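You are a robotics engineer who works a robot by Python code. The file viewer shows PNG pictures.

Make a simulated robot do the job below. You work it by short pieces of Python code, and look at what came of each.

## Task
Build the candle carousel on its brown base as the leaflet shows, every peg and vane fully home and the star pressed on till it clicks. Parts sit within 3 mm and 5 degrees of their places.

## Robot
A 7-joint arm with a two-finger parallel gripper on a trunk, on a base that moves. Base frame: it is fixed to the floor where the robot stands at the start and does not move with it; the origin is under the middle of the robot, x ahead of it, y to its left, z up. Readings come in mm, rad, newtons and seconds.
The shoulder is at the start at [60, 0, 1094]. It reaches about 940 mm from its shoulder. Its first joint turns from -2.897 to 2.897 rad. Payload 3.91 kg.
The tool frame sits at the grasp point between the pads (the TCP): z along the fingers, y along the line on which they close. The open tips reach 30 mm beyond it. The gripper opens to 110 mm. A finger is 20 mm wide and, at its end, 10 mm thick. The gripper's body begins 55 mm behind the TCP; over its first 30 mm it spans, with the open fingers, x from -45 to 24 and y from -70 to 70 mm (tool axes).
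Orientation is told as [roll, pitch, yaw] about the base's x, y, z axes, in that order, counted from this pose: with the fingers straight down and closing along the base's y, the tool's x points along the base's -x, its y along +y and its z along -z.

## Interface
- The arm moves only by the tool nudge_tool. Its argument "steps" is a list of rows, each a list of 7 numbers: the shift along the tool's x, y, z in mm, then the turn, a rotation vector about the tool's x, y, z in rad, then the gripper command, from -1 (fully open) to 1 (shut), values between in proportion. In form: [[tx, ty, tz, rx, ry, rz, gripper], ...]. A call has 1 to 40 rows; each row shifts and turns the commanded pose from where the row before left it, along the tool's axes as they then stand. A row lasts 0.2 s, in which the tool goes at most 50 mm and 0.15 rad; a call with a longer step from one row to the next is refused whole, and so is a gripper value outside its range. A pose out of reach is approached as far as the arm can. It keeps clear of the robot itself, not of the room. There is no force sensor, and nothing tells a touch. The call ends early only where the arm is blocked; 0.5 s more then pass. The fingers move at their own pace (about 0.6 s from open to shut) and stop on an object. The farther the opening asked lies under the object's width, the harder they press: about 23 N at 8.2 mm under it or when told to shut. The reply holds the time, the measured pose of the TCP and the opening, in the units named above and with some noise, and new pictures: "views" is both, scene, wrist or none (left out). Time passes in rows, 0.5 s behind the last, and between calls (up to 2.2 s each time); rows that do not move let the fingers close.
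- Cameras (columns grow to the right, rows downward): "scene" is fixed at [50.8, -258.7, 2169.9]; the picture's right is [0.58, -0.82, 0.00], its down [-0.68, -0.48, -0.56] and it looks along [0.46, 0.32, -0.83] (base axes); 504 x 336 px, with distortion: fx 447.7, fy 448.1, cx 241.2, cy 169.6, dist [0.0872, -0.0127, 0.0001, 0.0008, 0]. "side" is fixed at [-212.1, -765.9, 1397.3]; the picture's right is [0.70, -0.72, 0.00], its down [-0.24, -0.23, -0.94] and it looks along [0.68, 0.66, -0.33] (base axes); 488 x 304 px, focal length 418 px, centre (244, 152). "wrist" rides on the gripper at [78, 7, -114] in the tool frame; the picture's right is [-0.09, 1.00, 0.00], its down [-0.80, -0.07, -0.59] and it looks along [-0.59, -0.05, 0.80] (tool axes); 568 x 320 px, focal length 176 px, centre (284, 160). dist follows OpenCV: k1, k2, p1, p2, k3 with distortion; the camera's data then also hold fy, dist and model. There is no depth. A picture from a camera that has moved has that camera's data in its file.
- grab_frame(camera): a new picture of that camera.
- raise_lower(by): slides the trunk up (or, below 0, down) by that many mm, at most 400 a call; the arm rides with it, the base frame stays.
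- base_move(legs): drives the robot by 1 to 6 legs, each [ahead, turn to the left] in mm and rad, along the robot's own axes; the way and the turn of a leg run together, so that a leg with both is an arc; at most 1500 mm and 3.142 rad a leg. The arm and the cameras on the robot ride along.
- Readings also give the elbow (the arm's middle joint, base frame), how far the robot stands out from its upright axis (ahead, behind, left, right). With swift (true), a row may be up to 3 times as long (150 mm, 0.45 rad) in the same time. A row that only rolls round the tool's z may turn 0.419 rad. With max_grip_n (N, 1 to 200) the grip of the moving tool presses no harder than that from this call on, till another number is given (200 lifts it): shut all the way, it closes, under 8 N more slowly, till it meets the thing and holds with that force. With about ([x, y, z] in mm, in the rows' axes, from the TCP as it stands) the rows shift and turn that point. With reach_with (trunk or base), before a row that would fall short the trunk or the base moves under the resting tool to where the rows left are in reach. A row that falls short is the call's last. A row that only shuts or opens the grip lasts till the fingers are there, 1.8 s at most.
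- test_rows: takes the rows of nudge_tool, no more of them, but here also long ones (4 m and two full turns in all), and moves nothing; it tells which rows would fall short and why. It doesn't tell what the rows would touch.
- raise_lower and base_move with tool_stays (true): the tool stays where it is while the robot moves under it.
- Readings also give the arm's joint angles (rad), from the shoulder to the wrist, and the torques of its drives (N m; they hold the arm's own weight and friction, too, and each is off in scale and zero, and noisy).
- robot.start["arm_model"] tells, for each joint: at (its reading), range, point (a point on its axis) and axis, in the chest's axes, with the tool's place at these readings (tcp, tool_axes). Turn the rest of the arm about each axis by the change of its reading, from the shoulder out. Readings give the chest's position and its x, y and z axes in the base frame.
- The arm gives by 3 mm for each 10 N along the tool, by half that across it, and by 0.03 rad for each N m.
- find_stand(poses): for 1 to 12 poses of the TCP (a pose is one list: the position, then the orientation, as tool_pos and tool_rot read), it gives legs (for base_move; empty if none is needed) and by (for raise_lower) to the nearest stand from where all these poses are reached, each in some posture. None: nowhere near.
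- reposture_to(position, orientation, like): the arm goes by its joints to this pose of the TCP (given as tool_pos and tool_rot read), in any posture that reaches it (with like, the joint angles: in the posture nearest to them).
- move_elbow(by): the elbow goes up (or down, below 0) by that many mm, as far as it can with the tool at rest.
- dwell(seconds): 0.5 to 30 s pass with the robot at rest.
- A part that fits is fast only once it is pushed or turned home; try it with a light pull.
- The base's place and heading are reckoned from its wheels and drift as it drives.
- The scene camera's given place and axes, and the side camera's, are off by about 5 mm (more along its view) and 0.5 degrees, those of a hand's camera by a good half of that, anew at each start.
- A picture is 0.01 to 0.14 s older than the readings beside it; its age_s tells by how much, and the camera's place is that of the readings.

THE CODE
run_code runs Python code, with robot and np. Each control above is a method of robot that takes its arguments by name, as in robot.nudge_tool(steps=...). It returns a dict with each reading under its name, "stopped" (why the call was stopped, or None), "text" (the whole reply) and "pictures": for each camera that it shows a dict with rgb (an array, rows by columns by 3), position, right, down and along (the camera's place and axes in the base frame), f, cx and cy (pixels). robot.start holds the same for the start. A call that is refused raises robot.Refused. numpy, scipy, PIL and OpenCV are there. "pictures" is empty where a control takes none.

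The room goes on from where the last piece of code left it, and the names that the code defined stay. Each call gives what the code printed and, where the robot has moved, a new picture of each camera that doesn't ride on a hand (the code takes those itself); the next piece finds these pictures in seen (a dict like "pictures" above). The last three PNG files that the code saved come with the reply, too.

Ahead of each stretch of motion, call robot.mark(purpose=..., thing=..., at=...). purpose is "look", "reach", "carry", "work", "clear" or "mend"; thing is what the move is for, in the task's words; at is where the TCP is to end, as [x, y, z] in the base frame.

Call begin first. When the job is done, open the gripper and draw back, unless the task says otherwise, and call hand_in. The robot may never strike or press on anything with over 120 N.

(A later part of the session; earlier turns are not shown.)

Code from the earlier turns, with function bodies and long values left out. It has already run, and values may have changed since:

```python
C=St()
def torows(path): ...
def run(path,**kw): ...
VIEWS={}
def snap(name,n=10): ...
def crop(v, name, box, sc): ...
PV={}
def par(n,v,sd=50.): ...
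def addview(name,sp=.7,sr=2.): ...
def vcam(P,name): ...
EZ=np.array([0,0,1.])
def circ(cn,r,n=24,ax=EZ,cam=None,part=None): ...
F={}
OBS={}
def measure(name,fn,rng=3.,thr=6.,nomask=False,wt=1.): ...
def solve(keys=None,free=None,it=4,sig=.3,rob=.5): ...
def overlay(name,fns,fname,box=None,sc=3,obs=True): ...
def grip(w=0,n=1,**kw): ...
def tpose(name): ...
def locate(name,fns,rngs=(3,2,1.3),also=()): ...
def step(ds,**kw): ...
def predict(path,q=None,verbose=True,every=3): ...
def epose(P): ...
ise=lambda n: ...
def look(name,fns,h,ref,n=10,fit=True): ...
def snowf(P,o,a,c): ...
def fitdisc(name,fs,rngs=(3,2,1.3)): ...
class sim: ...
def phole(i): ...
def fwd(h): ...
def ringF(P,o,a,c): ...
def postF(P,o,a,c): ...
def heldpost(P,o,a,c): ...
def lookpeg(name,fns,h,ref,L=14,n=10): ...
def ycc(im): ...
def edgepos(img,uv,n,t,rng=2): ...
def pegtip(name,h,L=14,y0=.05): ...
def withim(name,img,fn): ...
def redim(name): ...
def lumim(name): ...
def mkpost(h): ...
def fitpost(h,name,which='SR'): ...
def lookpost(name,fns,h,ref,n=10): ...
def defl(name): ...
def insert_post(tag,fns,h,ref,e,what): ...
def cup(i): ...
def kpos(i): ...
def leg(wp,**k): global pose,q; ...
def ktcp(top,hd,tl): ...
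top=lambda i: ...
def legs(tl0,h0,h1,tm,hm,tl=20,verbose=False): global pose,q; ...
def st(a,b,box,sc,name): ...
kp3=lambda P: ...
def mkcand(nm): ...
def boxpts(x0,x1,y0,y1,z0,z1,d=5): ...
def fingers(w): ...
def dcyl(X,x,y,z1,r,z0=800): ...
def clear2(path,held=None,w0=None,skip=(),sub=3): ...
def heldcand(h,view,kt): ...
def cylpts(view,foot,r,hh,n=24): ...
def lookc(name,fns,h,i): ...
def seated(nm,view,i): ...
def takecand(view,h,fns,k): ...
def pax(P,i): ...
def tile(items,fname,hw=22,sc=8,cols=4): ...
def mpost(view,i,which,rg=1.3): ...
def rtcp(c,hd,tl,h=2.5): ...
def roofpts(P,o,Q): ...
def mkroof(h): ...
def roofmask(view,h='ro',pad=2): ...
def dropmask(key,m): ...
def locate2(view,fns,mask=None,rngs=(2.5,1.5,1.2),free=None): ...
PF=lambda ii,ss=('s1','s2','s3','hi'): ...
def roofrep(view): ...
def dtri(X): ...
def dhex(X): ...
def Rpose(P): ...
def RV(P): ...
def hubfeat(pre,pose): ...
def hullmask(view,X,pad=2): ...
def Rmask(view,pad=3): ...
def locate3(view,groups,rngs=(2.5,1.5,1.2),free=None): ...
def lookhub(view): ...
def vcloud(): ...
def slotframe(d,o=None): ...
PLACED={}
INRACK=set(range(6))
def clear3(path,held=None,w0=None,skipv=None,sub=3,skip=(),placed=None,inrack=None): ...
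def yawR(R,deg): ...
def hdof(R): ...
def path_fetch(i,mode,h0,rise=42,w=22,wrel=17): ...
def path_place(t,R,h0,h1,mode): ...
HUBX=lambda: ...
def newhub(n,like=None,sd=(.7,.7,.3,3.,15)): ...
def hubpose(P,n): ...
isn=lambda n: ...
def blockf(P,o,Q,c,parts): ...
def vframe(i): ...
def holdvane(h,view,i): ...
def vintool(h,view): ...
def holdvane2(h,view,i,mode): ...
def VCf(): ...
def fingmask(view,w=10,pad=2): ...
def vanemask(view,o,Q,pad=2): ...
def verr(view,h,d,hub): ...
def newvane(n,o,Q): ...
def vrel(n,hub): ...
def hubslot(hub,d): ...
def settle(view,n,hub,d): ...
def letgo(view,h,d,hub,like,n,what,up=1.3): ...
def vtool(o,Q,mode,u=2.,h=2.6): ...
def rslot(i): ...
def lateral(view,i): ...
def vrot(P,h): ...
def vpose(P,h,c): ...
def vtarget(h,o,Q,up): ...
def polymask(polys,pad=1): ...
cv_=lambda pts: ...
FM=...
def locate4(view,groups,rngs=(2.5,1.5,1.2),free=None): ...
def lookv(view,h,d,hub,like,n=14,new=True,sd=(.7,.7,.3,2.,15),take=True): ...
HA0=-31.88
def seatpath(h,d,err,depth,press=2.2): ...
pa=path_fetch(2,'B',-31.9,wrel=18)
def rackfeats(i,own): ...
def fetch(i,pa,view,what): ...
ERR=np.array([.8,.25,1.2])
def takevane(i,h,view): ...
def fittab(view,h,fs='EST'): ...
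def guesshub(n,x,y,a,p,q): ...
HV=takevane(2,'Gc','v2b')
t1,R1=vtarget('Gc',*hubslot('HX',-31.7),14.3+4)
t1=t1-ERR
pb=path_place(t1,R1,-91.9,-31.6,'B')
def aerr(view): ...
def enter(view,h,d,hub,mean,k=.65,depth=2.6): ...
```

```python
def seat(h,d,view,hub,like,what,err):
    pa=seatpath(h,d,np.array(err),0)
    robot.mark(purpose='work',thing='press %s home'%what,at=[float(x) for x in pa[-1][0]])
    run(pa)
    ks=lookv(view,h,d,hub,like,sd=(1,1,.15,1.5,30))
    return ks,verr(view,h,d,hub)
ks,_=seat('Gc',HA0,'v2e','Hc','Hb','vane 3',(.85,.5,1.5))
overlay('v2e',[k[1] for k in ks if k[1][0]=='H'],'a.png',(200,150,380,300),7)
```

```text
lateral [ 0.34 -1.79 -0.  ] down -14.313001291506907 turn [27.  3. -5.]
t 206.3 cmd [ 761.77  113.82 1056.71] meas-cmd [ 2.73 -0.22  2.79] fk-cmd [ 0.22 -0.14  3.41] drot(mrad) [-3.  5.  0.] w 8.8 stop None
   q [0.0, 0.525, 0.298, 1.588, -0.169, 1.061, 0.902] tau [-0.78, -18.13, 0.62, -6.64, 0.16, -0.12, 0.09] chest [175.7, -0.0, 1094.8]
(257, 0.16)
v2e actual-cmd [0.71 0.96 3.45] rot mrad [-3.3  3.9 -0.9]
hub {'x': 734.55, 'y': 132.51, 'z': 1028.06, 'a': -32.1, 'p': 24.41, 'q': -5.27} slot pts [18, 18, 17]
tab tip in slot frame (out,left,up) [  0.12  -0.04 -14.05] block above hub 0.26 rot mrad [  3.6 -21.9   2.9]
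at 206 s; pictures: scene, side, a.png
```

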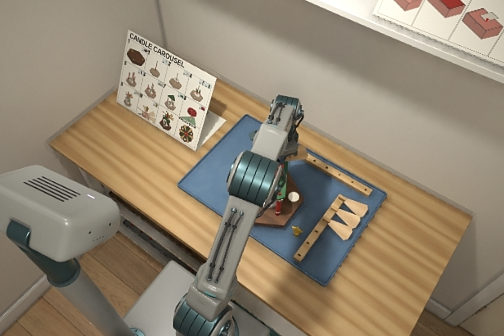

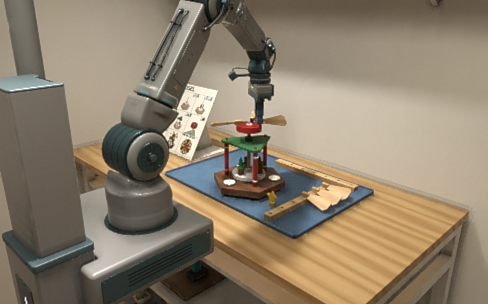

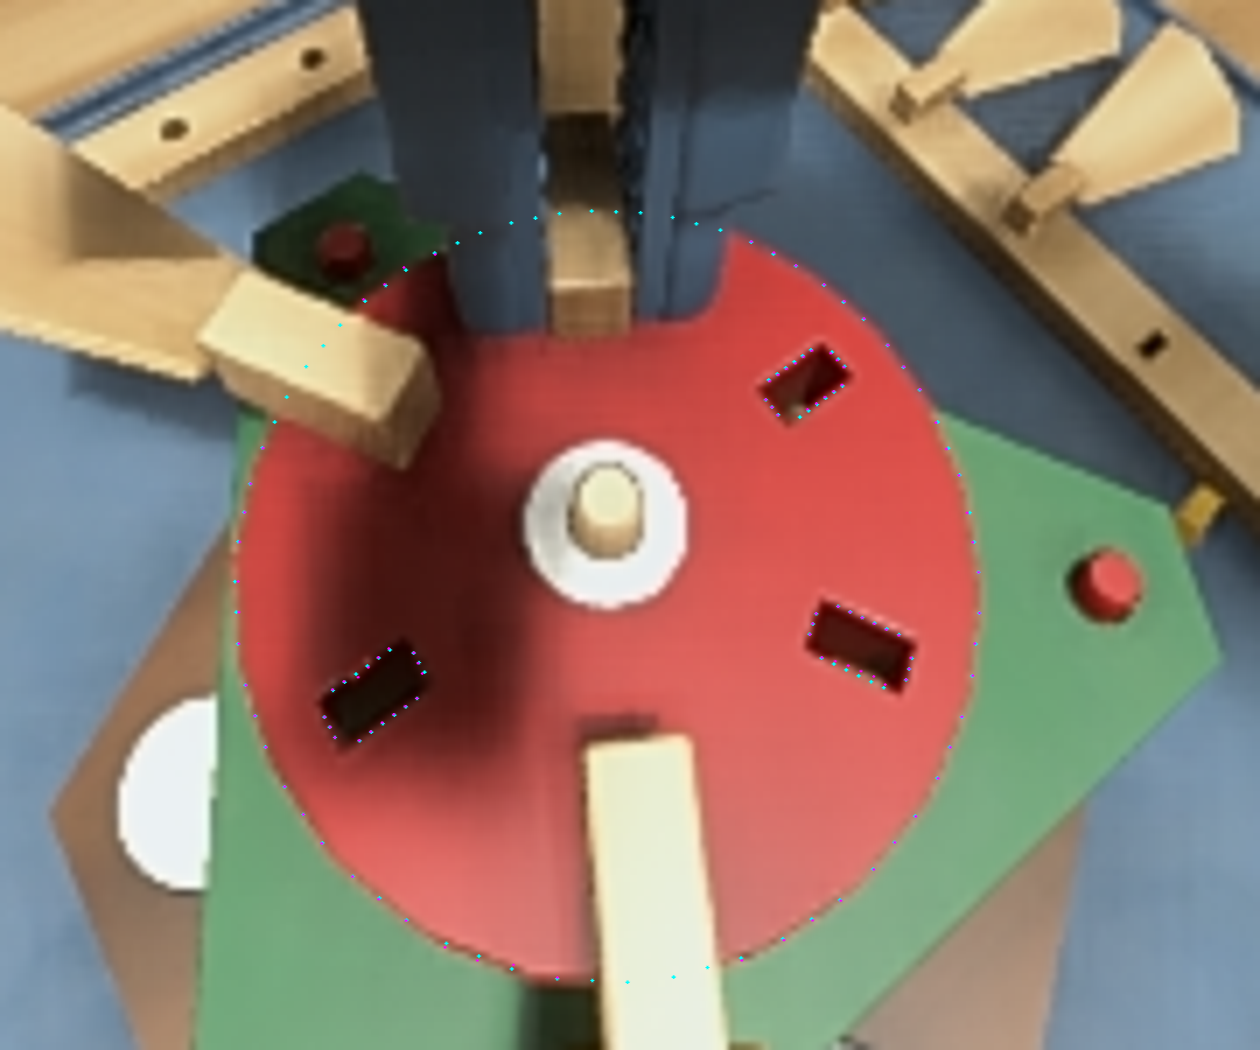

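```python
ks,fs=letgo('v2f','Gc',-31.7,'Hd','Hc','Wc','vane 3',up=1.8)
settle('v2f','Wa','Hd',28.3);settle('v2f','Wb','Hd',148.3)
overlay('v2f',[k[1] for k in ks if k[1][0]=='H']+fs+['Wa_t','Wa_b','Wb_t','Wb_b'],'b.png',(120,125,380,320),6)
pa=path_fetch(3,'B',-31.9,wrel=18);predict(pa);clear3(pa,skipv=3)
dl=fetch(3,pa,'v3a','vane 4')
```

```text
t 207.0 cmd [ 761.77  113.82 1058.51] meas-cmd [ 2.53 -0.12  0.99] fk-cmd [-0.71  0.91  0.87] drot(mrad) [-1. -0. -2.] w 18.0 stop None
   q [0.0, 0.524, 0.3, 1.592, -0.168, 1.058, 0.902] tau [0.04, -19.32, 0.96, -7.95, 0.13, -0.14, 0.05] chest [175.8, -0.1, 1094.7]
(238, 0.165)
v2f actual-cmd [0.47 1.17 1.59] rot mrad [-1.1  1.5 -0. ]
hub {'x': 734.29, 'y': 132.78, 'z': 1028.15, 'a': -32.13, 'p': 21.3, 'q': 9.52} slot pts [18, 16, 18]
Wc dir -30.7 in slot frame [ 0.96 -0.34  0.14] rot mrad [ 4. 36. 26.]
Wa dir 28.4 in slot frame [ 0.35 -0.37  1.16] rot mrad [-23.  36.  10.]
Wb dir 148.7 in slot frame [-0.85 -0.32  1.1 ] rot mrad [-35. 133.  14.]
rows 17 end q [0.19 0.83 0.05 1.68 0.03 0.63 1.43] elbow [ 537.  -57. 1323.] 
 margin [2.65 1.23 2.26 0.88 2.7  0.86 1.58] max step [0.03 0.07 0.03 0.04 0.02 0.1  0.07] 
 clear(arm,hand) {'spindle': (161, 82), 'tree1': (202, 123), 'snow': (228, 140), 'tree2': (165, 75), 'P0': (173, 101), 'P2': (129, 77), 'P1': (246, 161)}
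  clear {'fing/slot-32': 2.7, 'fing/hub': 4.2, 'fing/slot28': 6.7, 'fing/spindle': 18.0, 'fing/v4': 22.9}
t 210.8 cmd [772.36 -76.82 857.36] meas-cmd [ 0.14 -0.28  2.24] fk-cmd [-0.66  0.06  2.32] drot(mrad) [4. 1. 2.] w 22.1 stop None
   q [0.199, 0.829, 0.051, 1.681, 0.028, 0.641, 1.422] tau [-0.36, -22.29, -0.23, -5.56, 0.17, -0.19, 0.04] chest [175.9, -0.2, 1095.2]
v3a actual-cmd [-0.09  0.39  2.07] rot mrad [6.6 1.8 0.8]
vane in tool before closing [ 2.06  0.05 33.29]
at 211 s; pictures: scene, side, b.png, a.png
```

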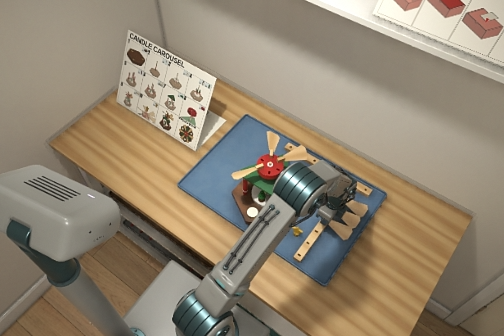

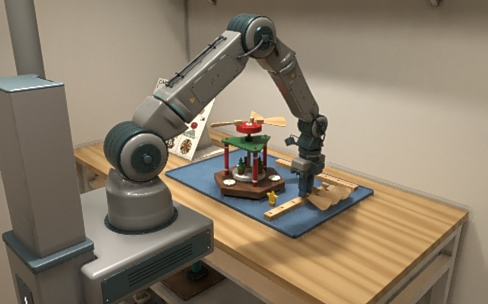

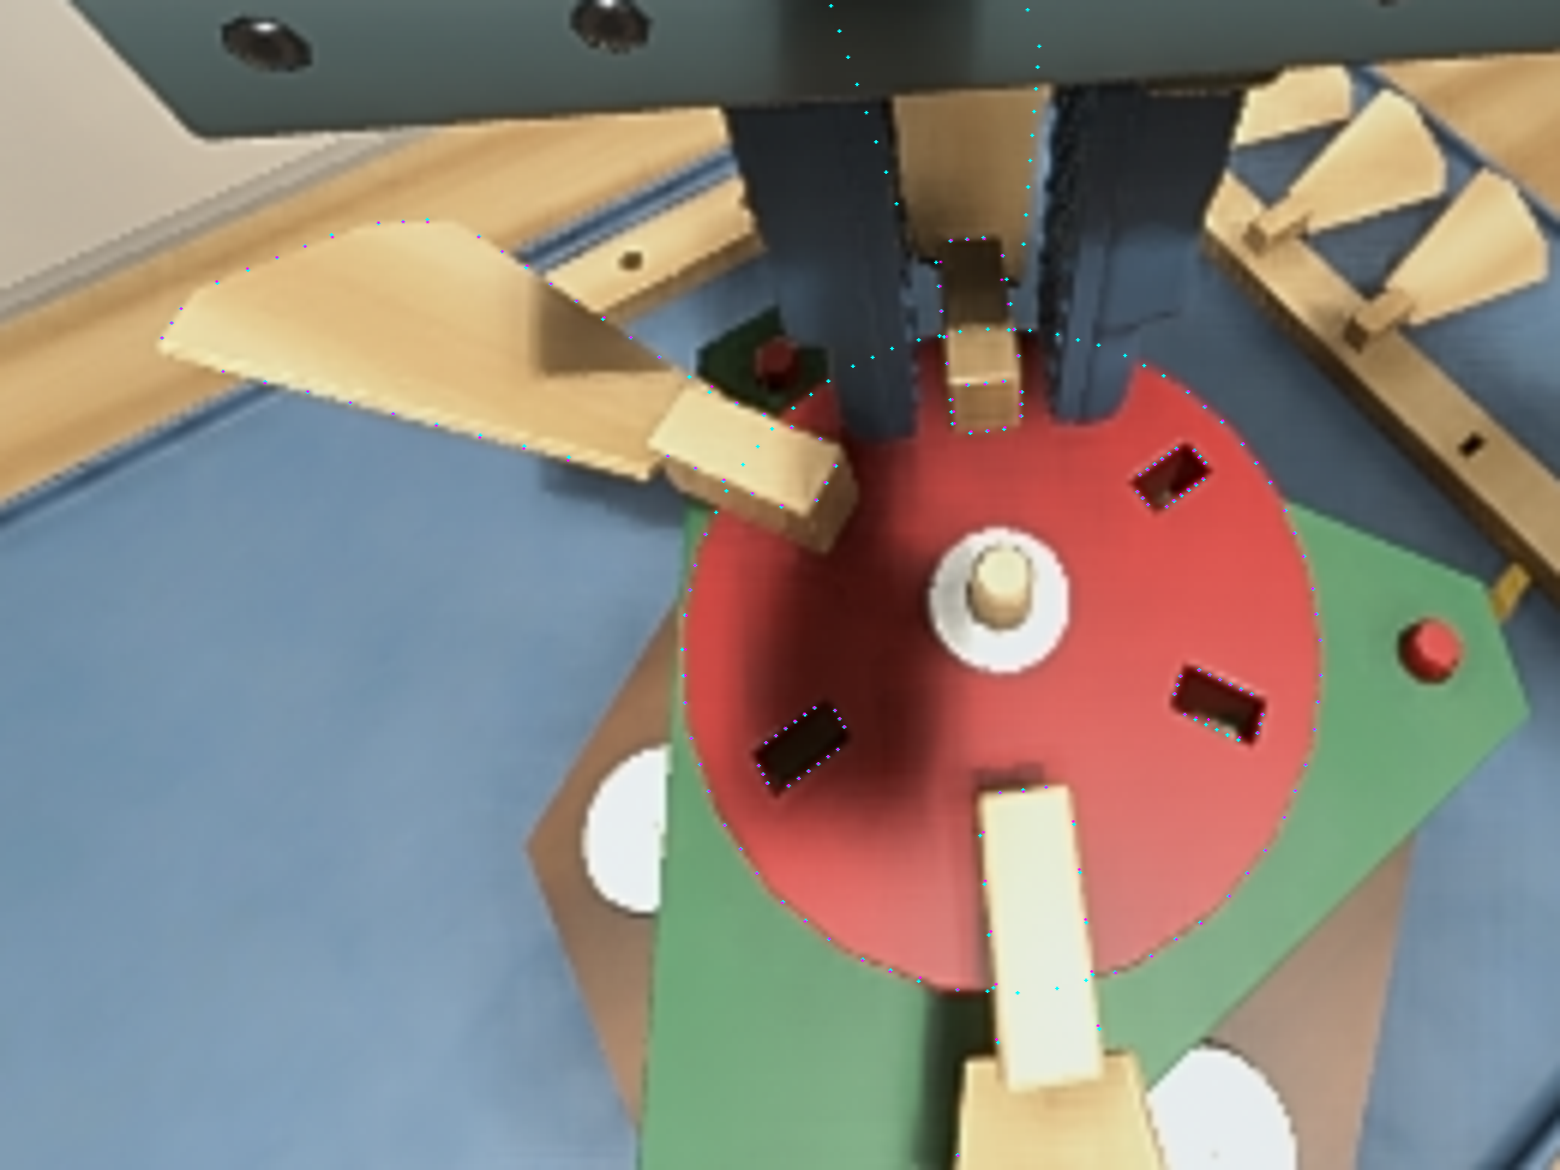

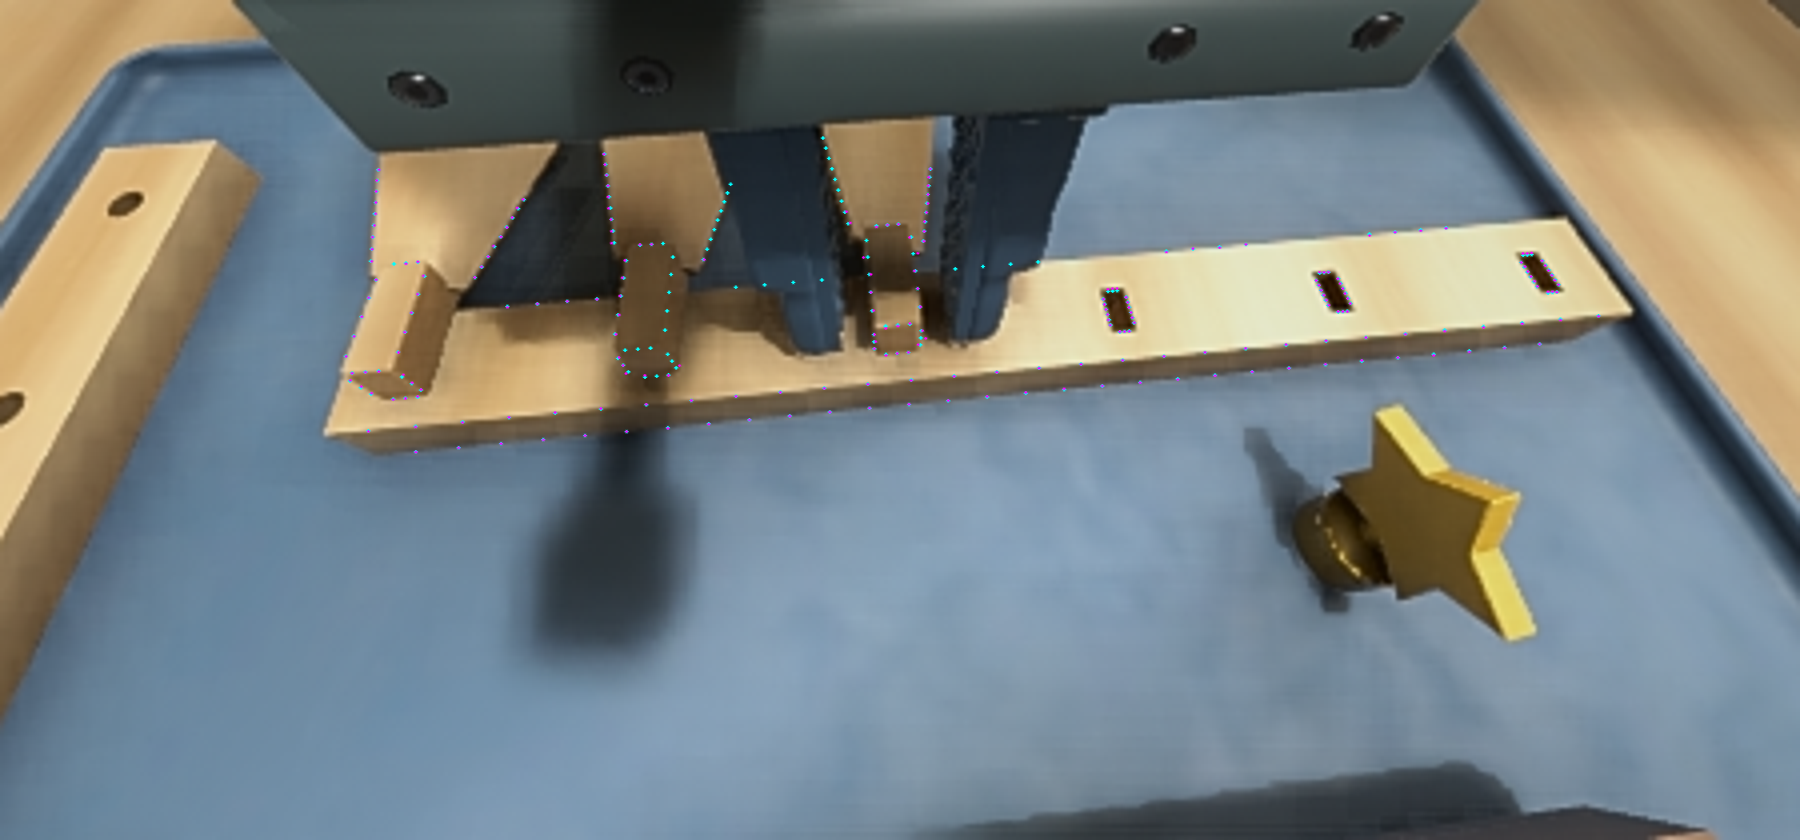

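```python
HV=takevane(3,'Gd','v3b')
t1,R1=vtarget('Gd',*hubslot('Hd',-151.7),14.3+4);t1=t1-np.array([.5,.5,1.4])
pb=path_place(t1,R1,-91.9,-152.1,'B');predict(pb);clear3(pb,HV,10)
print(C.last["joints allow a turn about the tool's z of"])
print(robot.test_rows(steps=torows(pb))['text'])
```

```text
t 211.4 cmd [772.36 -76.82 857.36] meas-cmd [-0.06 -0.18  2.24] fk-cmd [-0.76  0.16  2.42] drot(mrad) [4. 1. 2.] w 9.4 stop None
   q [0.199, 0.829, 0.051, 1.681, 0.028, 0.641, 1.422] tau [-0.25, -22.66, -0.24, -5.79, 0.17, -0.15, 0.04] chest [175.8, -0.1, 1095.3]
v3b actual-cmd [-0.44  0.51  2.05] rot mrad [5.1 1.2 1.3]
in tool [ 2.    0.38 33.27] rot [-1.4 -5.1  1.2]
rows 16 end q [-0.33  0.36 -0.11  1.77  0.04  1.03  2.87] elbow [ 399.   52. 1436.] 
 margin [2.53 1.24 2.46 0.8  2.82 0.87 0.13] max step [0.09 0.07 0.03 0.05 0.01 0.1  0.21] 
 clear(arm,hand) {'spindle': (162, 93), 'tree1': (205, 124), 'snow': (231, 142), 'tree2': (168, 77), 'P0': (175, 101), 'P2': (131, 77), 'P1': (248, 157)}
  clear {'held/hub': 2.2, 'fing/slot148': 9.0, 'held/slot148': 16.1, 'held/spindle': 18.2, 'fing/spindle': 19.1, 'fing/hub': 21.4, 'held/v4': 22.7}
[2.269, -5.236]
every row is in reach
at 211 s; pictures: scene, side
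```

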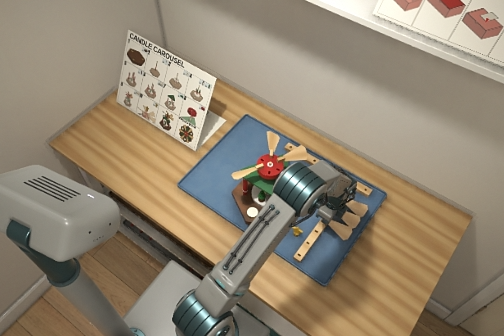

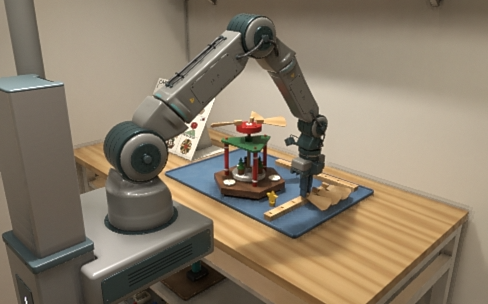

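```python
robot.mark(purpose='carry',thing='vane 4',at=[float(x) for x in t1-EZ*18.3])
run(pb)
ks=lookv('v3c','Gd',-151.7,'He','Hd',sd=(1.5,1.5,.2,2.,20));fittab('v3c','Gd')
e,w,SQ=verr('v3c','Gd',-151.7,'He')
overlay('v3c',[k[1] for k in ks]+['!GdE','!GdS','!GdT'],'a.png',(170,150,420,320),6)
crop(VIEWS['v3c'],'b.png',(268,182,300,214),24)
```

```text
t 215.0 cmd [ 705.74  117.5  1079.07] meas-cmd [1.26 0.8  1.23] fk-cmd [0.68 0.56 1.09] drot(mrad) [0. 7. 3.] w 9.4 stop None
   q [-0.349, 0.368, -0.127, 1.752, 0.049, 1.049, 2.857] tau [-0.41, -16.67, -1.02, -7.81, 0.04, -0.17, 0.07] chest [176.3, -0.5, 1093.4]
(221, 0.199)
v3c actual-cmd [1.58 1.58 1.83] rot mrad [-2.7 10.6  2. ]
hub {'x': 735.24, 'y': 132.61, 'z': 1028.09, 'a': -31.1, 'p': -11.23, 'q': 1.49} slot pts [14, 5, 17]
(18, 0.377) {'x': 1.93, 'y': 0.25, 'z': 33.23, 'p': -3.72}
tab tip in slot frame (out,left,up) [-0.28 -1.53  5.5 ] block above hub 19.81 rot mrad [-11.  -41.7 -15.9]
at 215 s; pictures: scene, side, a.png, b.png
```

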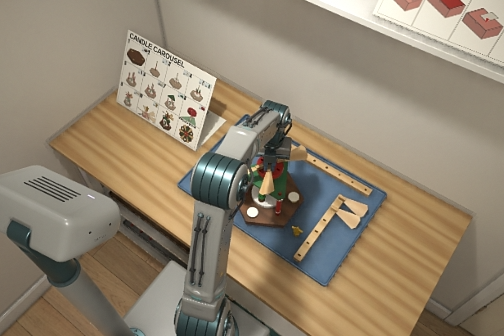

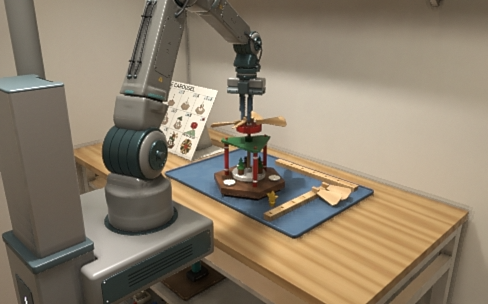

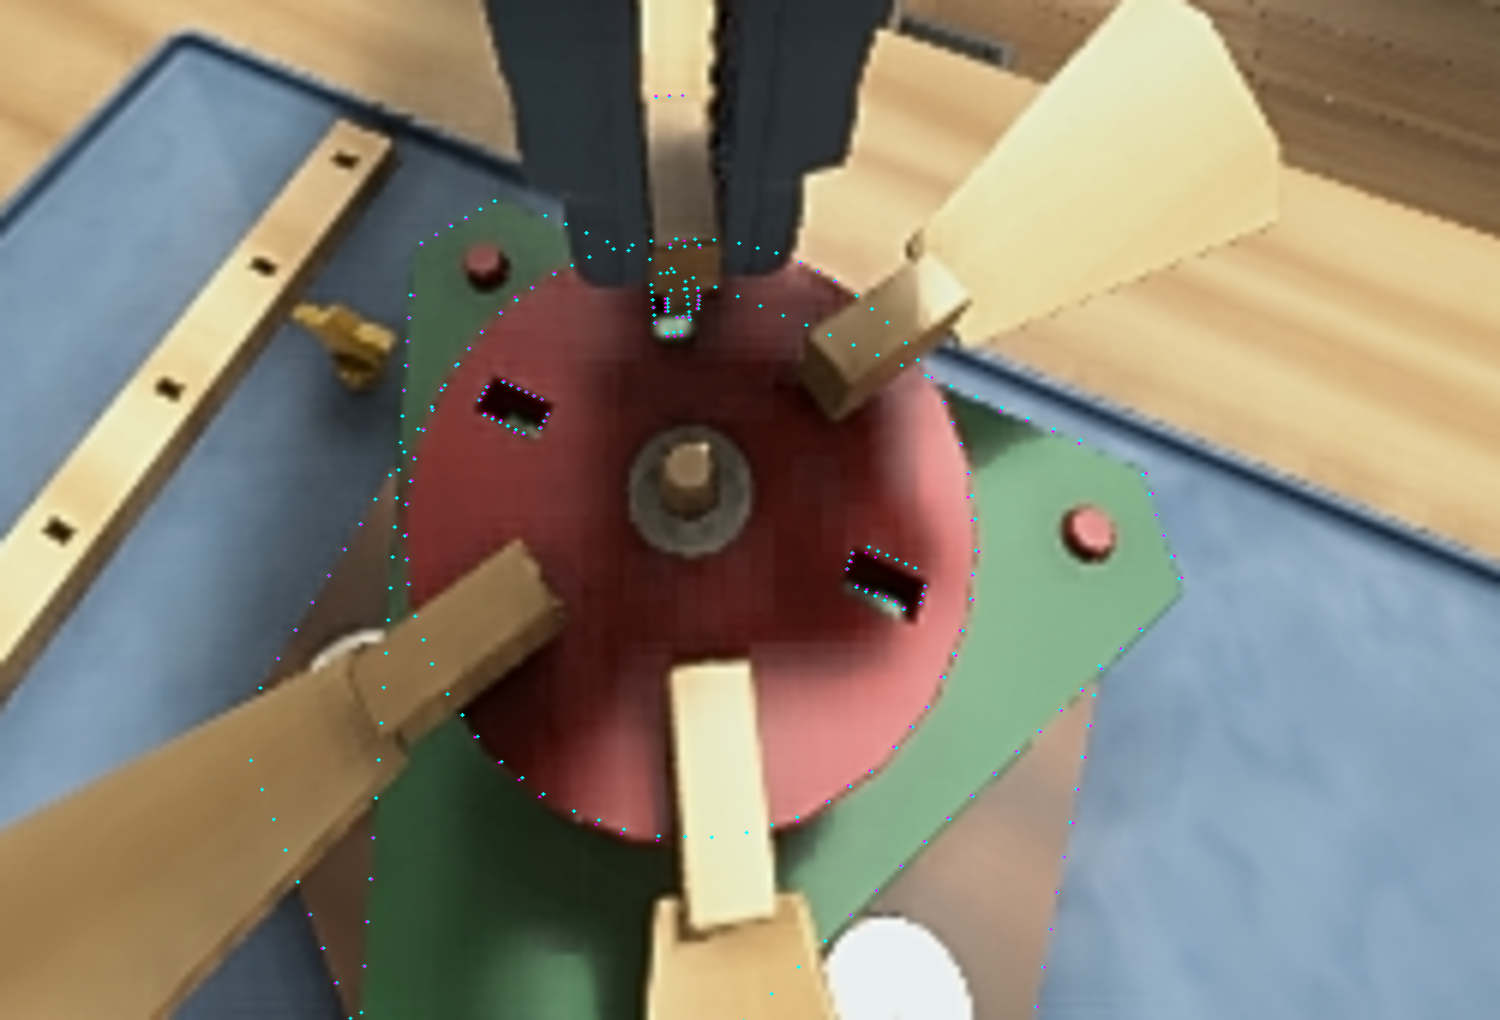

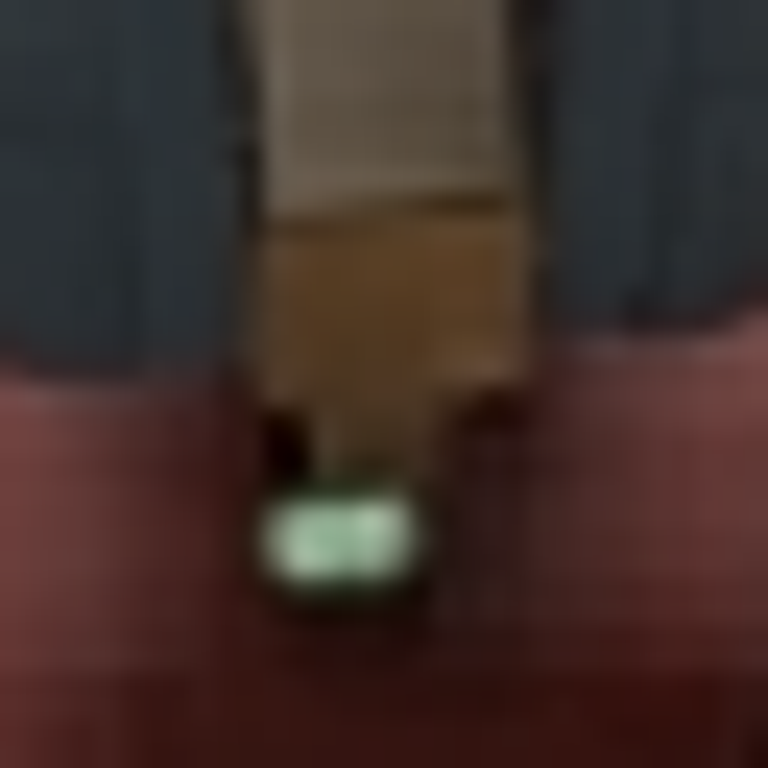

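```python
def ringf(hub): 
    F[hub+'_w']=lambda P,c:(lambda o,a,Q,a0:circ(o+a*P['uwh'],P['uw'],24,a))(*hubpose(P,hub));return hub+'_w'
def hubfit(view,hub,like,sd,h=None,img=None):
    fs=newhub(hub,like,sd);m0=FM.copy();c=vcam(PV,view)
    if h: a,b=vanemask(view,*vpose(PV,h,c),1);m0=m0|a|b
    for dd,(o,Q) in PLACED.items(): m0=m0|vanemask(view,o,Q,2)[0]
    im=np.sqrt(np.maximum(VIEWS[view]['im'],0))*16 if img is None else img
    for rg in(2.,1.3,1.):
        ks=[]
        for f in fs[:7]+[ringf(hub)]:
            withim(view,im,lambda:measure(view,f,rg,nomask=True))
            if (view,f) in OBS and dropmask((view,f),m0): ks.append((view,f))
        out=solve(ks,isn(hub),it=3)
    print(out,'hub',{k:round(float(PV[hub+k]),2) for k in 'xyzapq'},[len(OBS[k]['i']) for k in ks]);return ks
for sdv in(30,4):
    ks=hubfit('v3c','Hf','Hd',(1.5,1.5,.2,2.,sdv),'Gd');verr('v3c','Gd',-151.7,'Hf')
v=VIEWS['v3c'];sv=v['rgb'];v['rgb']=np.clip(np.sqrt(v['f32'])*16,0,255).astype(np.uint8)
overlay('v3c',[k[1] for k in ks],'a.png',(228,182,342,298),12);v['rgb']=sv
```

```text
(104, 0.27) hub {'x': 735.7, 'y': 132.66, 'z': 1028.0, 'a': -31.82, 'p': 14.83, 'q': 4.13} [12, 5, 17, 46, 24]
tab tip in slot frame (out,left,up) [ 0.29 -1.38  4.84] block above hub 19.16 rot mrad [ -0.8 -17.6  -3.4]
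(108, 0.258) hub {'x': 735.76, 'y': 132.65, 'z': 1027.91, 'a': -32.14, 'p': 21.07, 'q': 8.6} [17, 5, 17, 45, 24]
tab tip in slot frame (out,left,up) [ 0.39 -1.25  4.71] block above hub 19.02 rot mrad [ -1.8 -10.    2.1]
at 215 s; pictures: a.png
```

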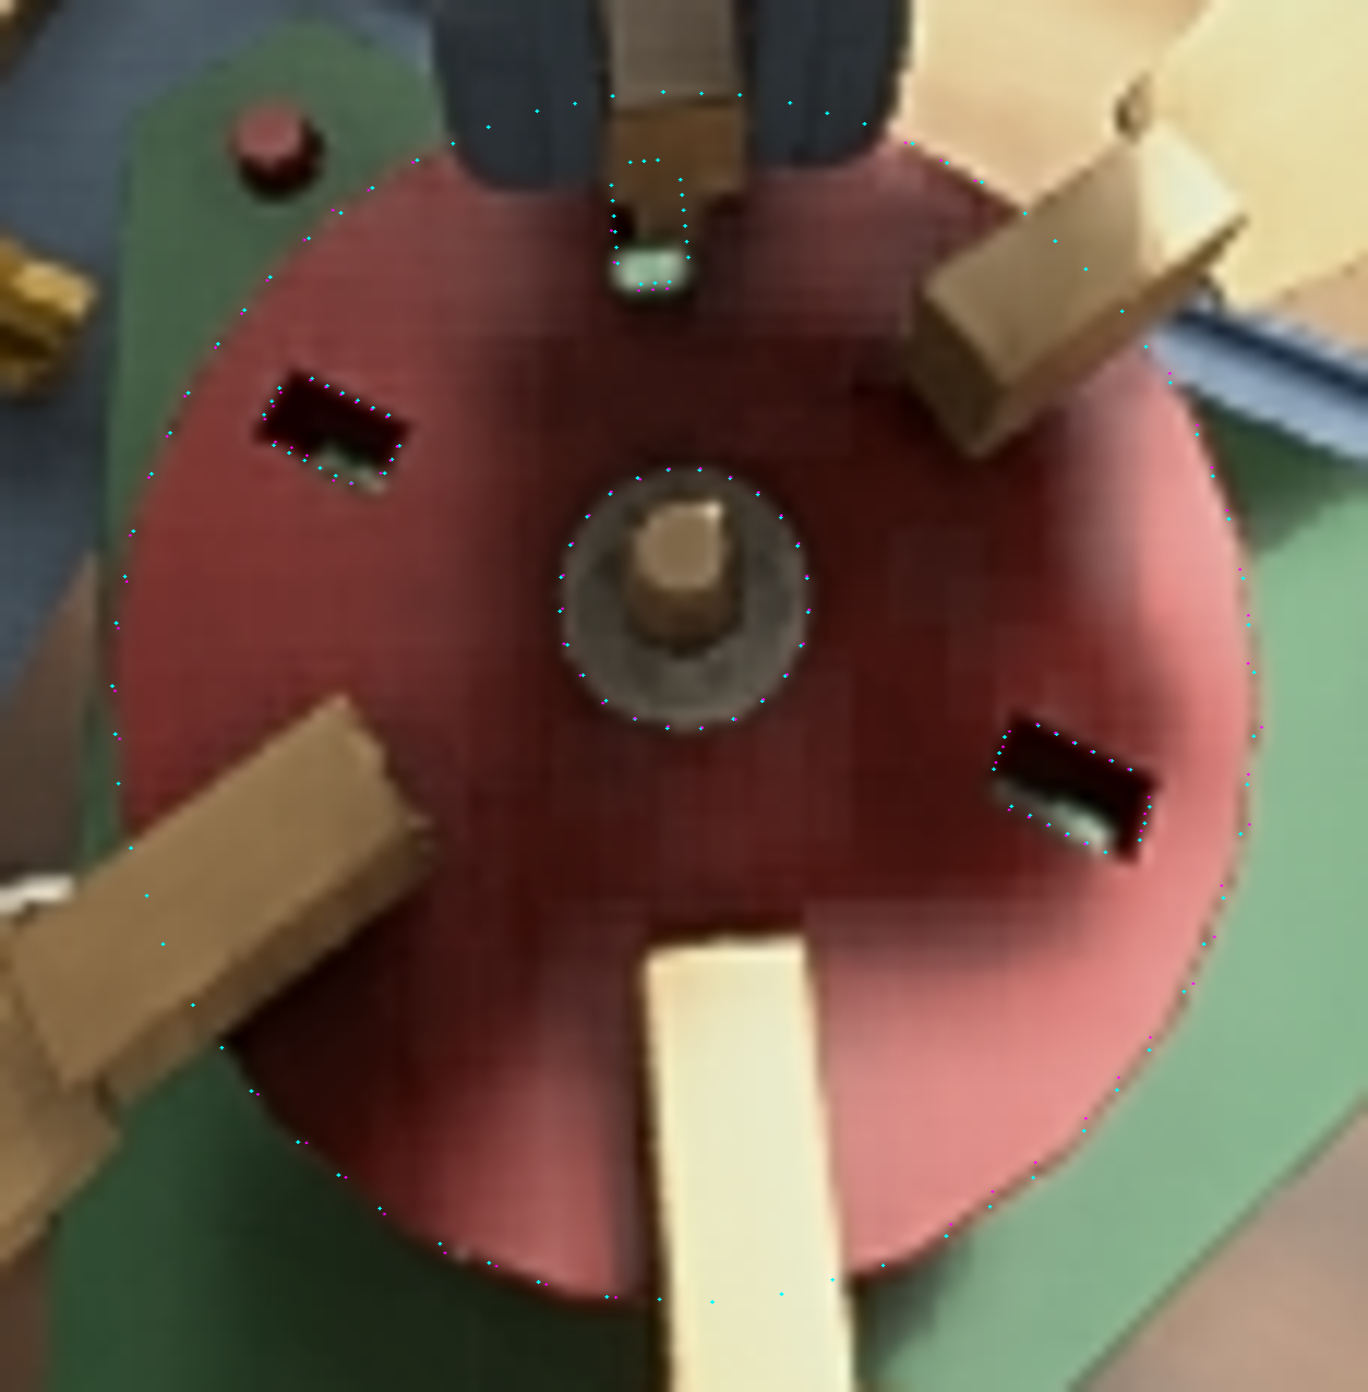

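```python
enter('v3c','Gd',-151.7,'Hf',np.array([1.3,1.2,1.5]))
ks=lookv('v3d','Gd',-151.7,'Hg','Hf',sd=(1,1,.2,1.,6))
ks=hubfit('v3d','Hg','Hf',(1,1,.2,1.,10),'Gd')
e,w,SQ=verr('v3d','Gd',-151.7,'Hg')
crop(VIEWS['v3d'],'b.png',(268,182,300,214),24)
```

```text
tab tip in slot frame (out,left,up) [ 0.39 -1.25  4.71] block above hub 19.02 rot mrad [ -1.8 -10.    2.1]
expected offset [ 0.66 -1.11  4.6 ]
t 216.1 cmd [ 706.7   116.76 1071.85] meas-cmd [ 1.6  -0.66  2.55] fk-cmd [0.15 0.54 1.06] drot(mrad) [0. 7. 5.] w 9.4 stop None
   q [-0.347, 0.377, -0.127, 1.761, 0.051, 1.031, 2.852] tau [0.21, -17.62, -1.4, -7.4, 0.16, -0.19, 0.04] chest [176.2, -0.5, 1093.4]
(214, 0.193)
v3d actual-cmd [1.62 1.06 2.1 ] rot mrad [-2.6 10.8  2.9]
hub {'x': 735.68, 'y': 132.45, 'z': 1027.75, 'a': -32.14, 'p': 22.46, 'q': 5.79} slot pts [17, 18]
(102, 0.274) hub {'x': 735.75, 'y': 132.47, 'z': 1027.73, 'a': -32.16, 'p': 29.19, 'q': 6.64} [17, 17, 44, 24]
tab tip in slot frame (out,left,up) [-0.16  0.19 -2.22] block above hub 12.08 rot mrad [ 3.6 -3.8  3.3]
at 216 s; pictures: scene, side, b.png
```

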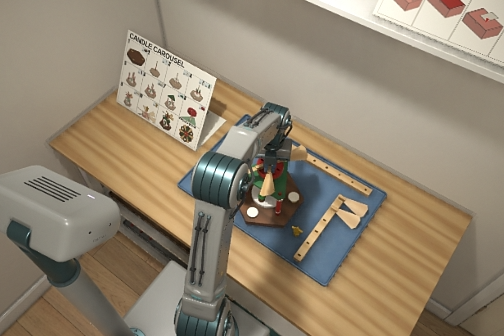

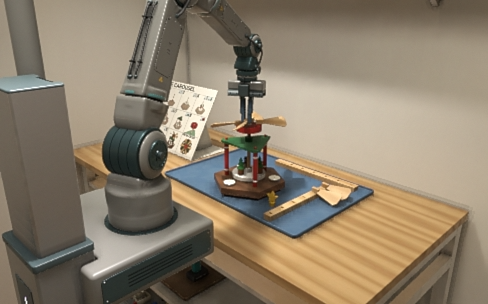

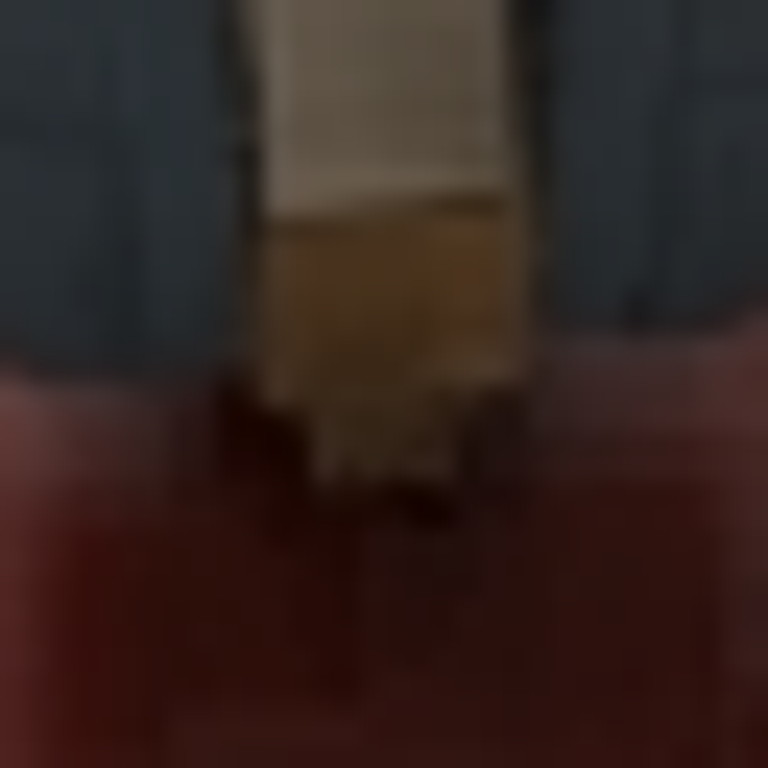

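```python
ks,_=seat('Gd',HA0-120,'v3e','Hh','Hg','vane 4',(1.1,1.1,1.8))
ks=hubfit('v3e','Hh','Hg',(1.5,1.5,.2,1.5,30),'Gd');verr('v3e','Gd',-151.7,'Hh')
overlay('v3e',[k[1] for k in ks if k[1][0]=='H'],'a.png',(200,150,380,300),7)
```

```text
lateral [-2.34 -1.   -0.  ] down -14.784307030417494 turn [  9. -20.   4.]
t 217.6 cmd [ 704.35  115.76 1057.07] meas-cmd [ 1.35 -1.16  3.63] fk-cmd [ 0.86 -0.66  4.51] drot(mrad) [ 8.  2. -0.] w 9.4 stop None
   q [-0.318, 0.374, -0.096, 1.806, 0.052, 0.96, 2.85] tau [0.12, -14.64, -0.47, -5.7, 0.2, -0.17, 0.02] chest [176.3, -1.7, 1095.2]
(217, 0.214)
v3e actual-cmd [1.68 0.89 4.27] rot mrad [ 5.2  5.8 -2.1]
hub {'x': 734.7, 'y': 132.18, 'z': 1027.64, 'a': -31.88, 'p': -15.34, 'q': -12.34} slot pts [18, 18]
tab tip in slot frame (out,left,up) [  0.23   0.14 -13.24] block above hub 1.07 rot mrad [ -3.6 -22.1  -2.1]
(106, 0.286) hub {'x': 734.78, 'y': 132.27, 'z': 1027.54, 'a': -31.7, 'p': -5.38, 'q': 1.8} [18, 18, 46, 24]
tab tip in slot frame (out,left,up) [  0.14  -0.01 -13.61] block above hub 0.69 rot mrad [-11.4  -6.6  -5.1]
at 218 s; pictures: scene, side, a.png
```

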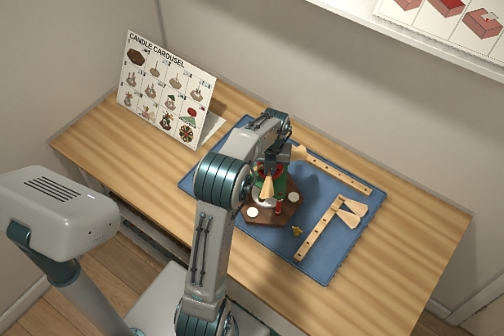

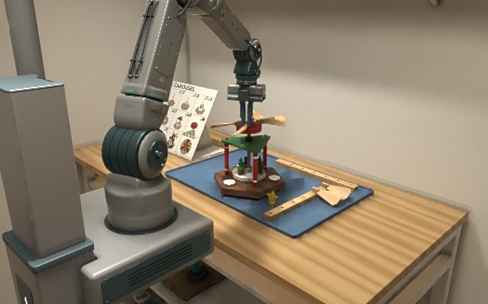

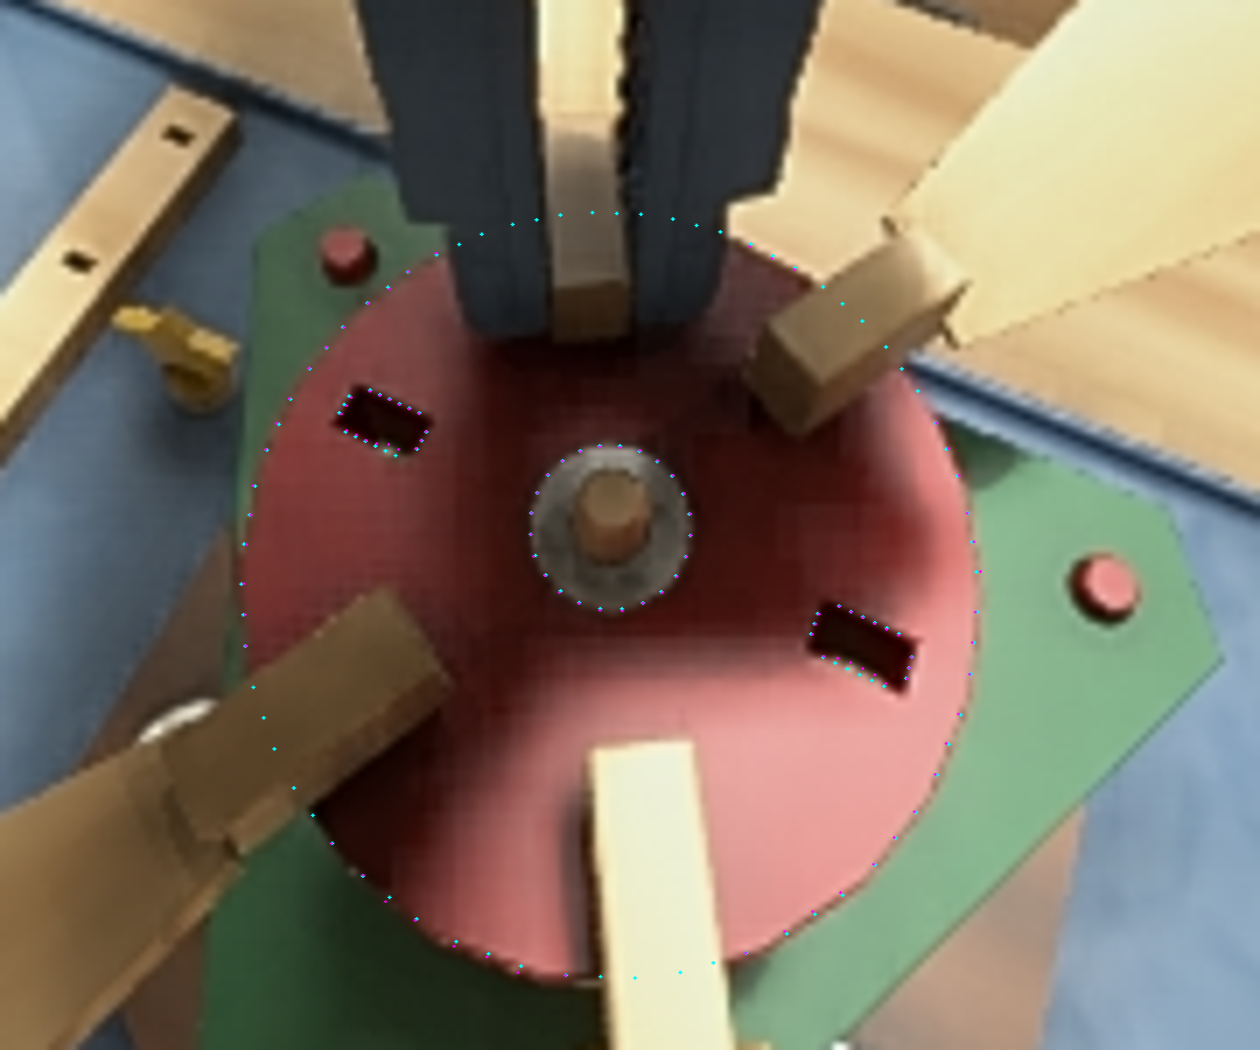

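```python
ks,fs=letgo('v3f','Gd',-151.7,'Hi','Hh','Wd','vane 4',up=2.2)
overlay('v3f',[k[1] for k in ks if k[1][0]=='H']+fs,'b.png',(180,125,400,320),6)
pa=path_fetch(4,'B',-151.9,wrel=18);predict(pa);clear3(pa,skipv=4)
dl=fetch(4,pa,'v4a','vane 5')
```

```text
t 218.3 cmd [ 704.35  115.76 1059.27] meas-cmd [ 1.75 -0.46  1.53] fk-cmd [ 0.44 -0.45  1.49] drot(mrad) [ 4.  1. -1.] w 17.9 stop None
   q [-0.318, 0.374, -0.096, 1.808, 0.052, 0.96, 2.85] tau [-0.29, -16.93, -1.26, -7.69, 0.09, -0.13, 0.04] chest [176.6, -1.3, 1095.0]
(203, 0.19)
v3f actual-cmd [0.14 0.81 1.34] rot mrad [ 6.7  0.9 -0.6]
hub {'x': 734.47, 'y': 131.68, 'z': 1027.5, 'a': -32.11, 'p': 14.82, 'q': -16.8} slot pts [15, 18]
Wd dir -153.5 in slot frame [ 0.   -0.11  1.19] rot mrad [ -3.  88. -22.]
rows 17 end q [0.18 0.93 0.05 1.46 0.01 0.76 1.46] elbow [ 559.  -58. 1292.] 
 margin [2.54 1.13 2.46 0.76 2.82 0.82 0.14] max step [0.07 0.06 0.02 0.08 0.01 0.09 0.19] 
 clear(arm,hand) {'spindle': (166, 83), 'tree1': (221, 156), 'snow': (237, 153), 'tree2': (175, 96), 'P0': (171, 100), 'P2': (149, 125), 'P1': (246, 147)}
  clear {'fing/slot-152': 2.8, 'fing/hub': 4.9, 'fing/slot148': 7.5, 'fing/spindle': 19.8, 'fing/v5': 23.0}
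t 222.1 cmd [824.34 -78.31 857.37] meas-cmd [ 0.86 -0.29  0.83] fk-cmd [0.09 0.27 2.67] drot(mrad) [-2.  1. -0.] w 22.1 stop None
   q [0.169, 0.927, 0.037, 1.459, 0.023, 0.763, 1.449] tau [-0.06, -24.51, -0.19, -6.23, 0.12, -0.22, 0.03] chest [176.6, -1.4, 1095.5]
v4a actual-cmd [-0.5   0.87  1.75] rot mrad [ 0.2  2.8 -1.8]
vane in tool before closing [ 1.83  0.49 32.94]
at 222 s; pictures: scene, side, b.png, a.png
```

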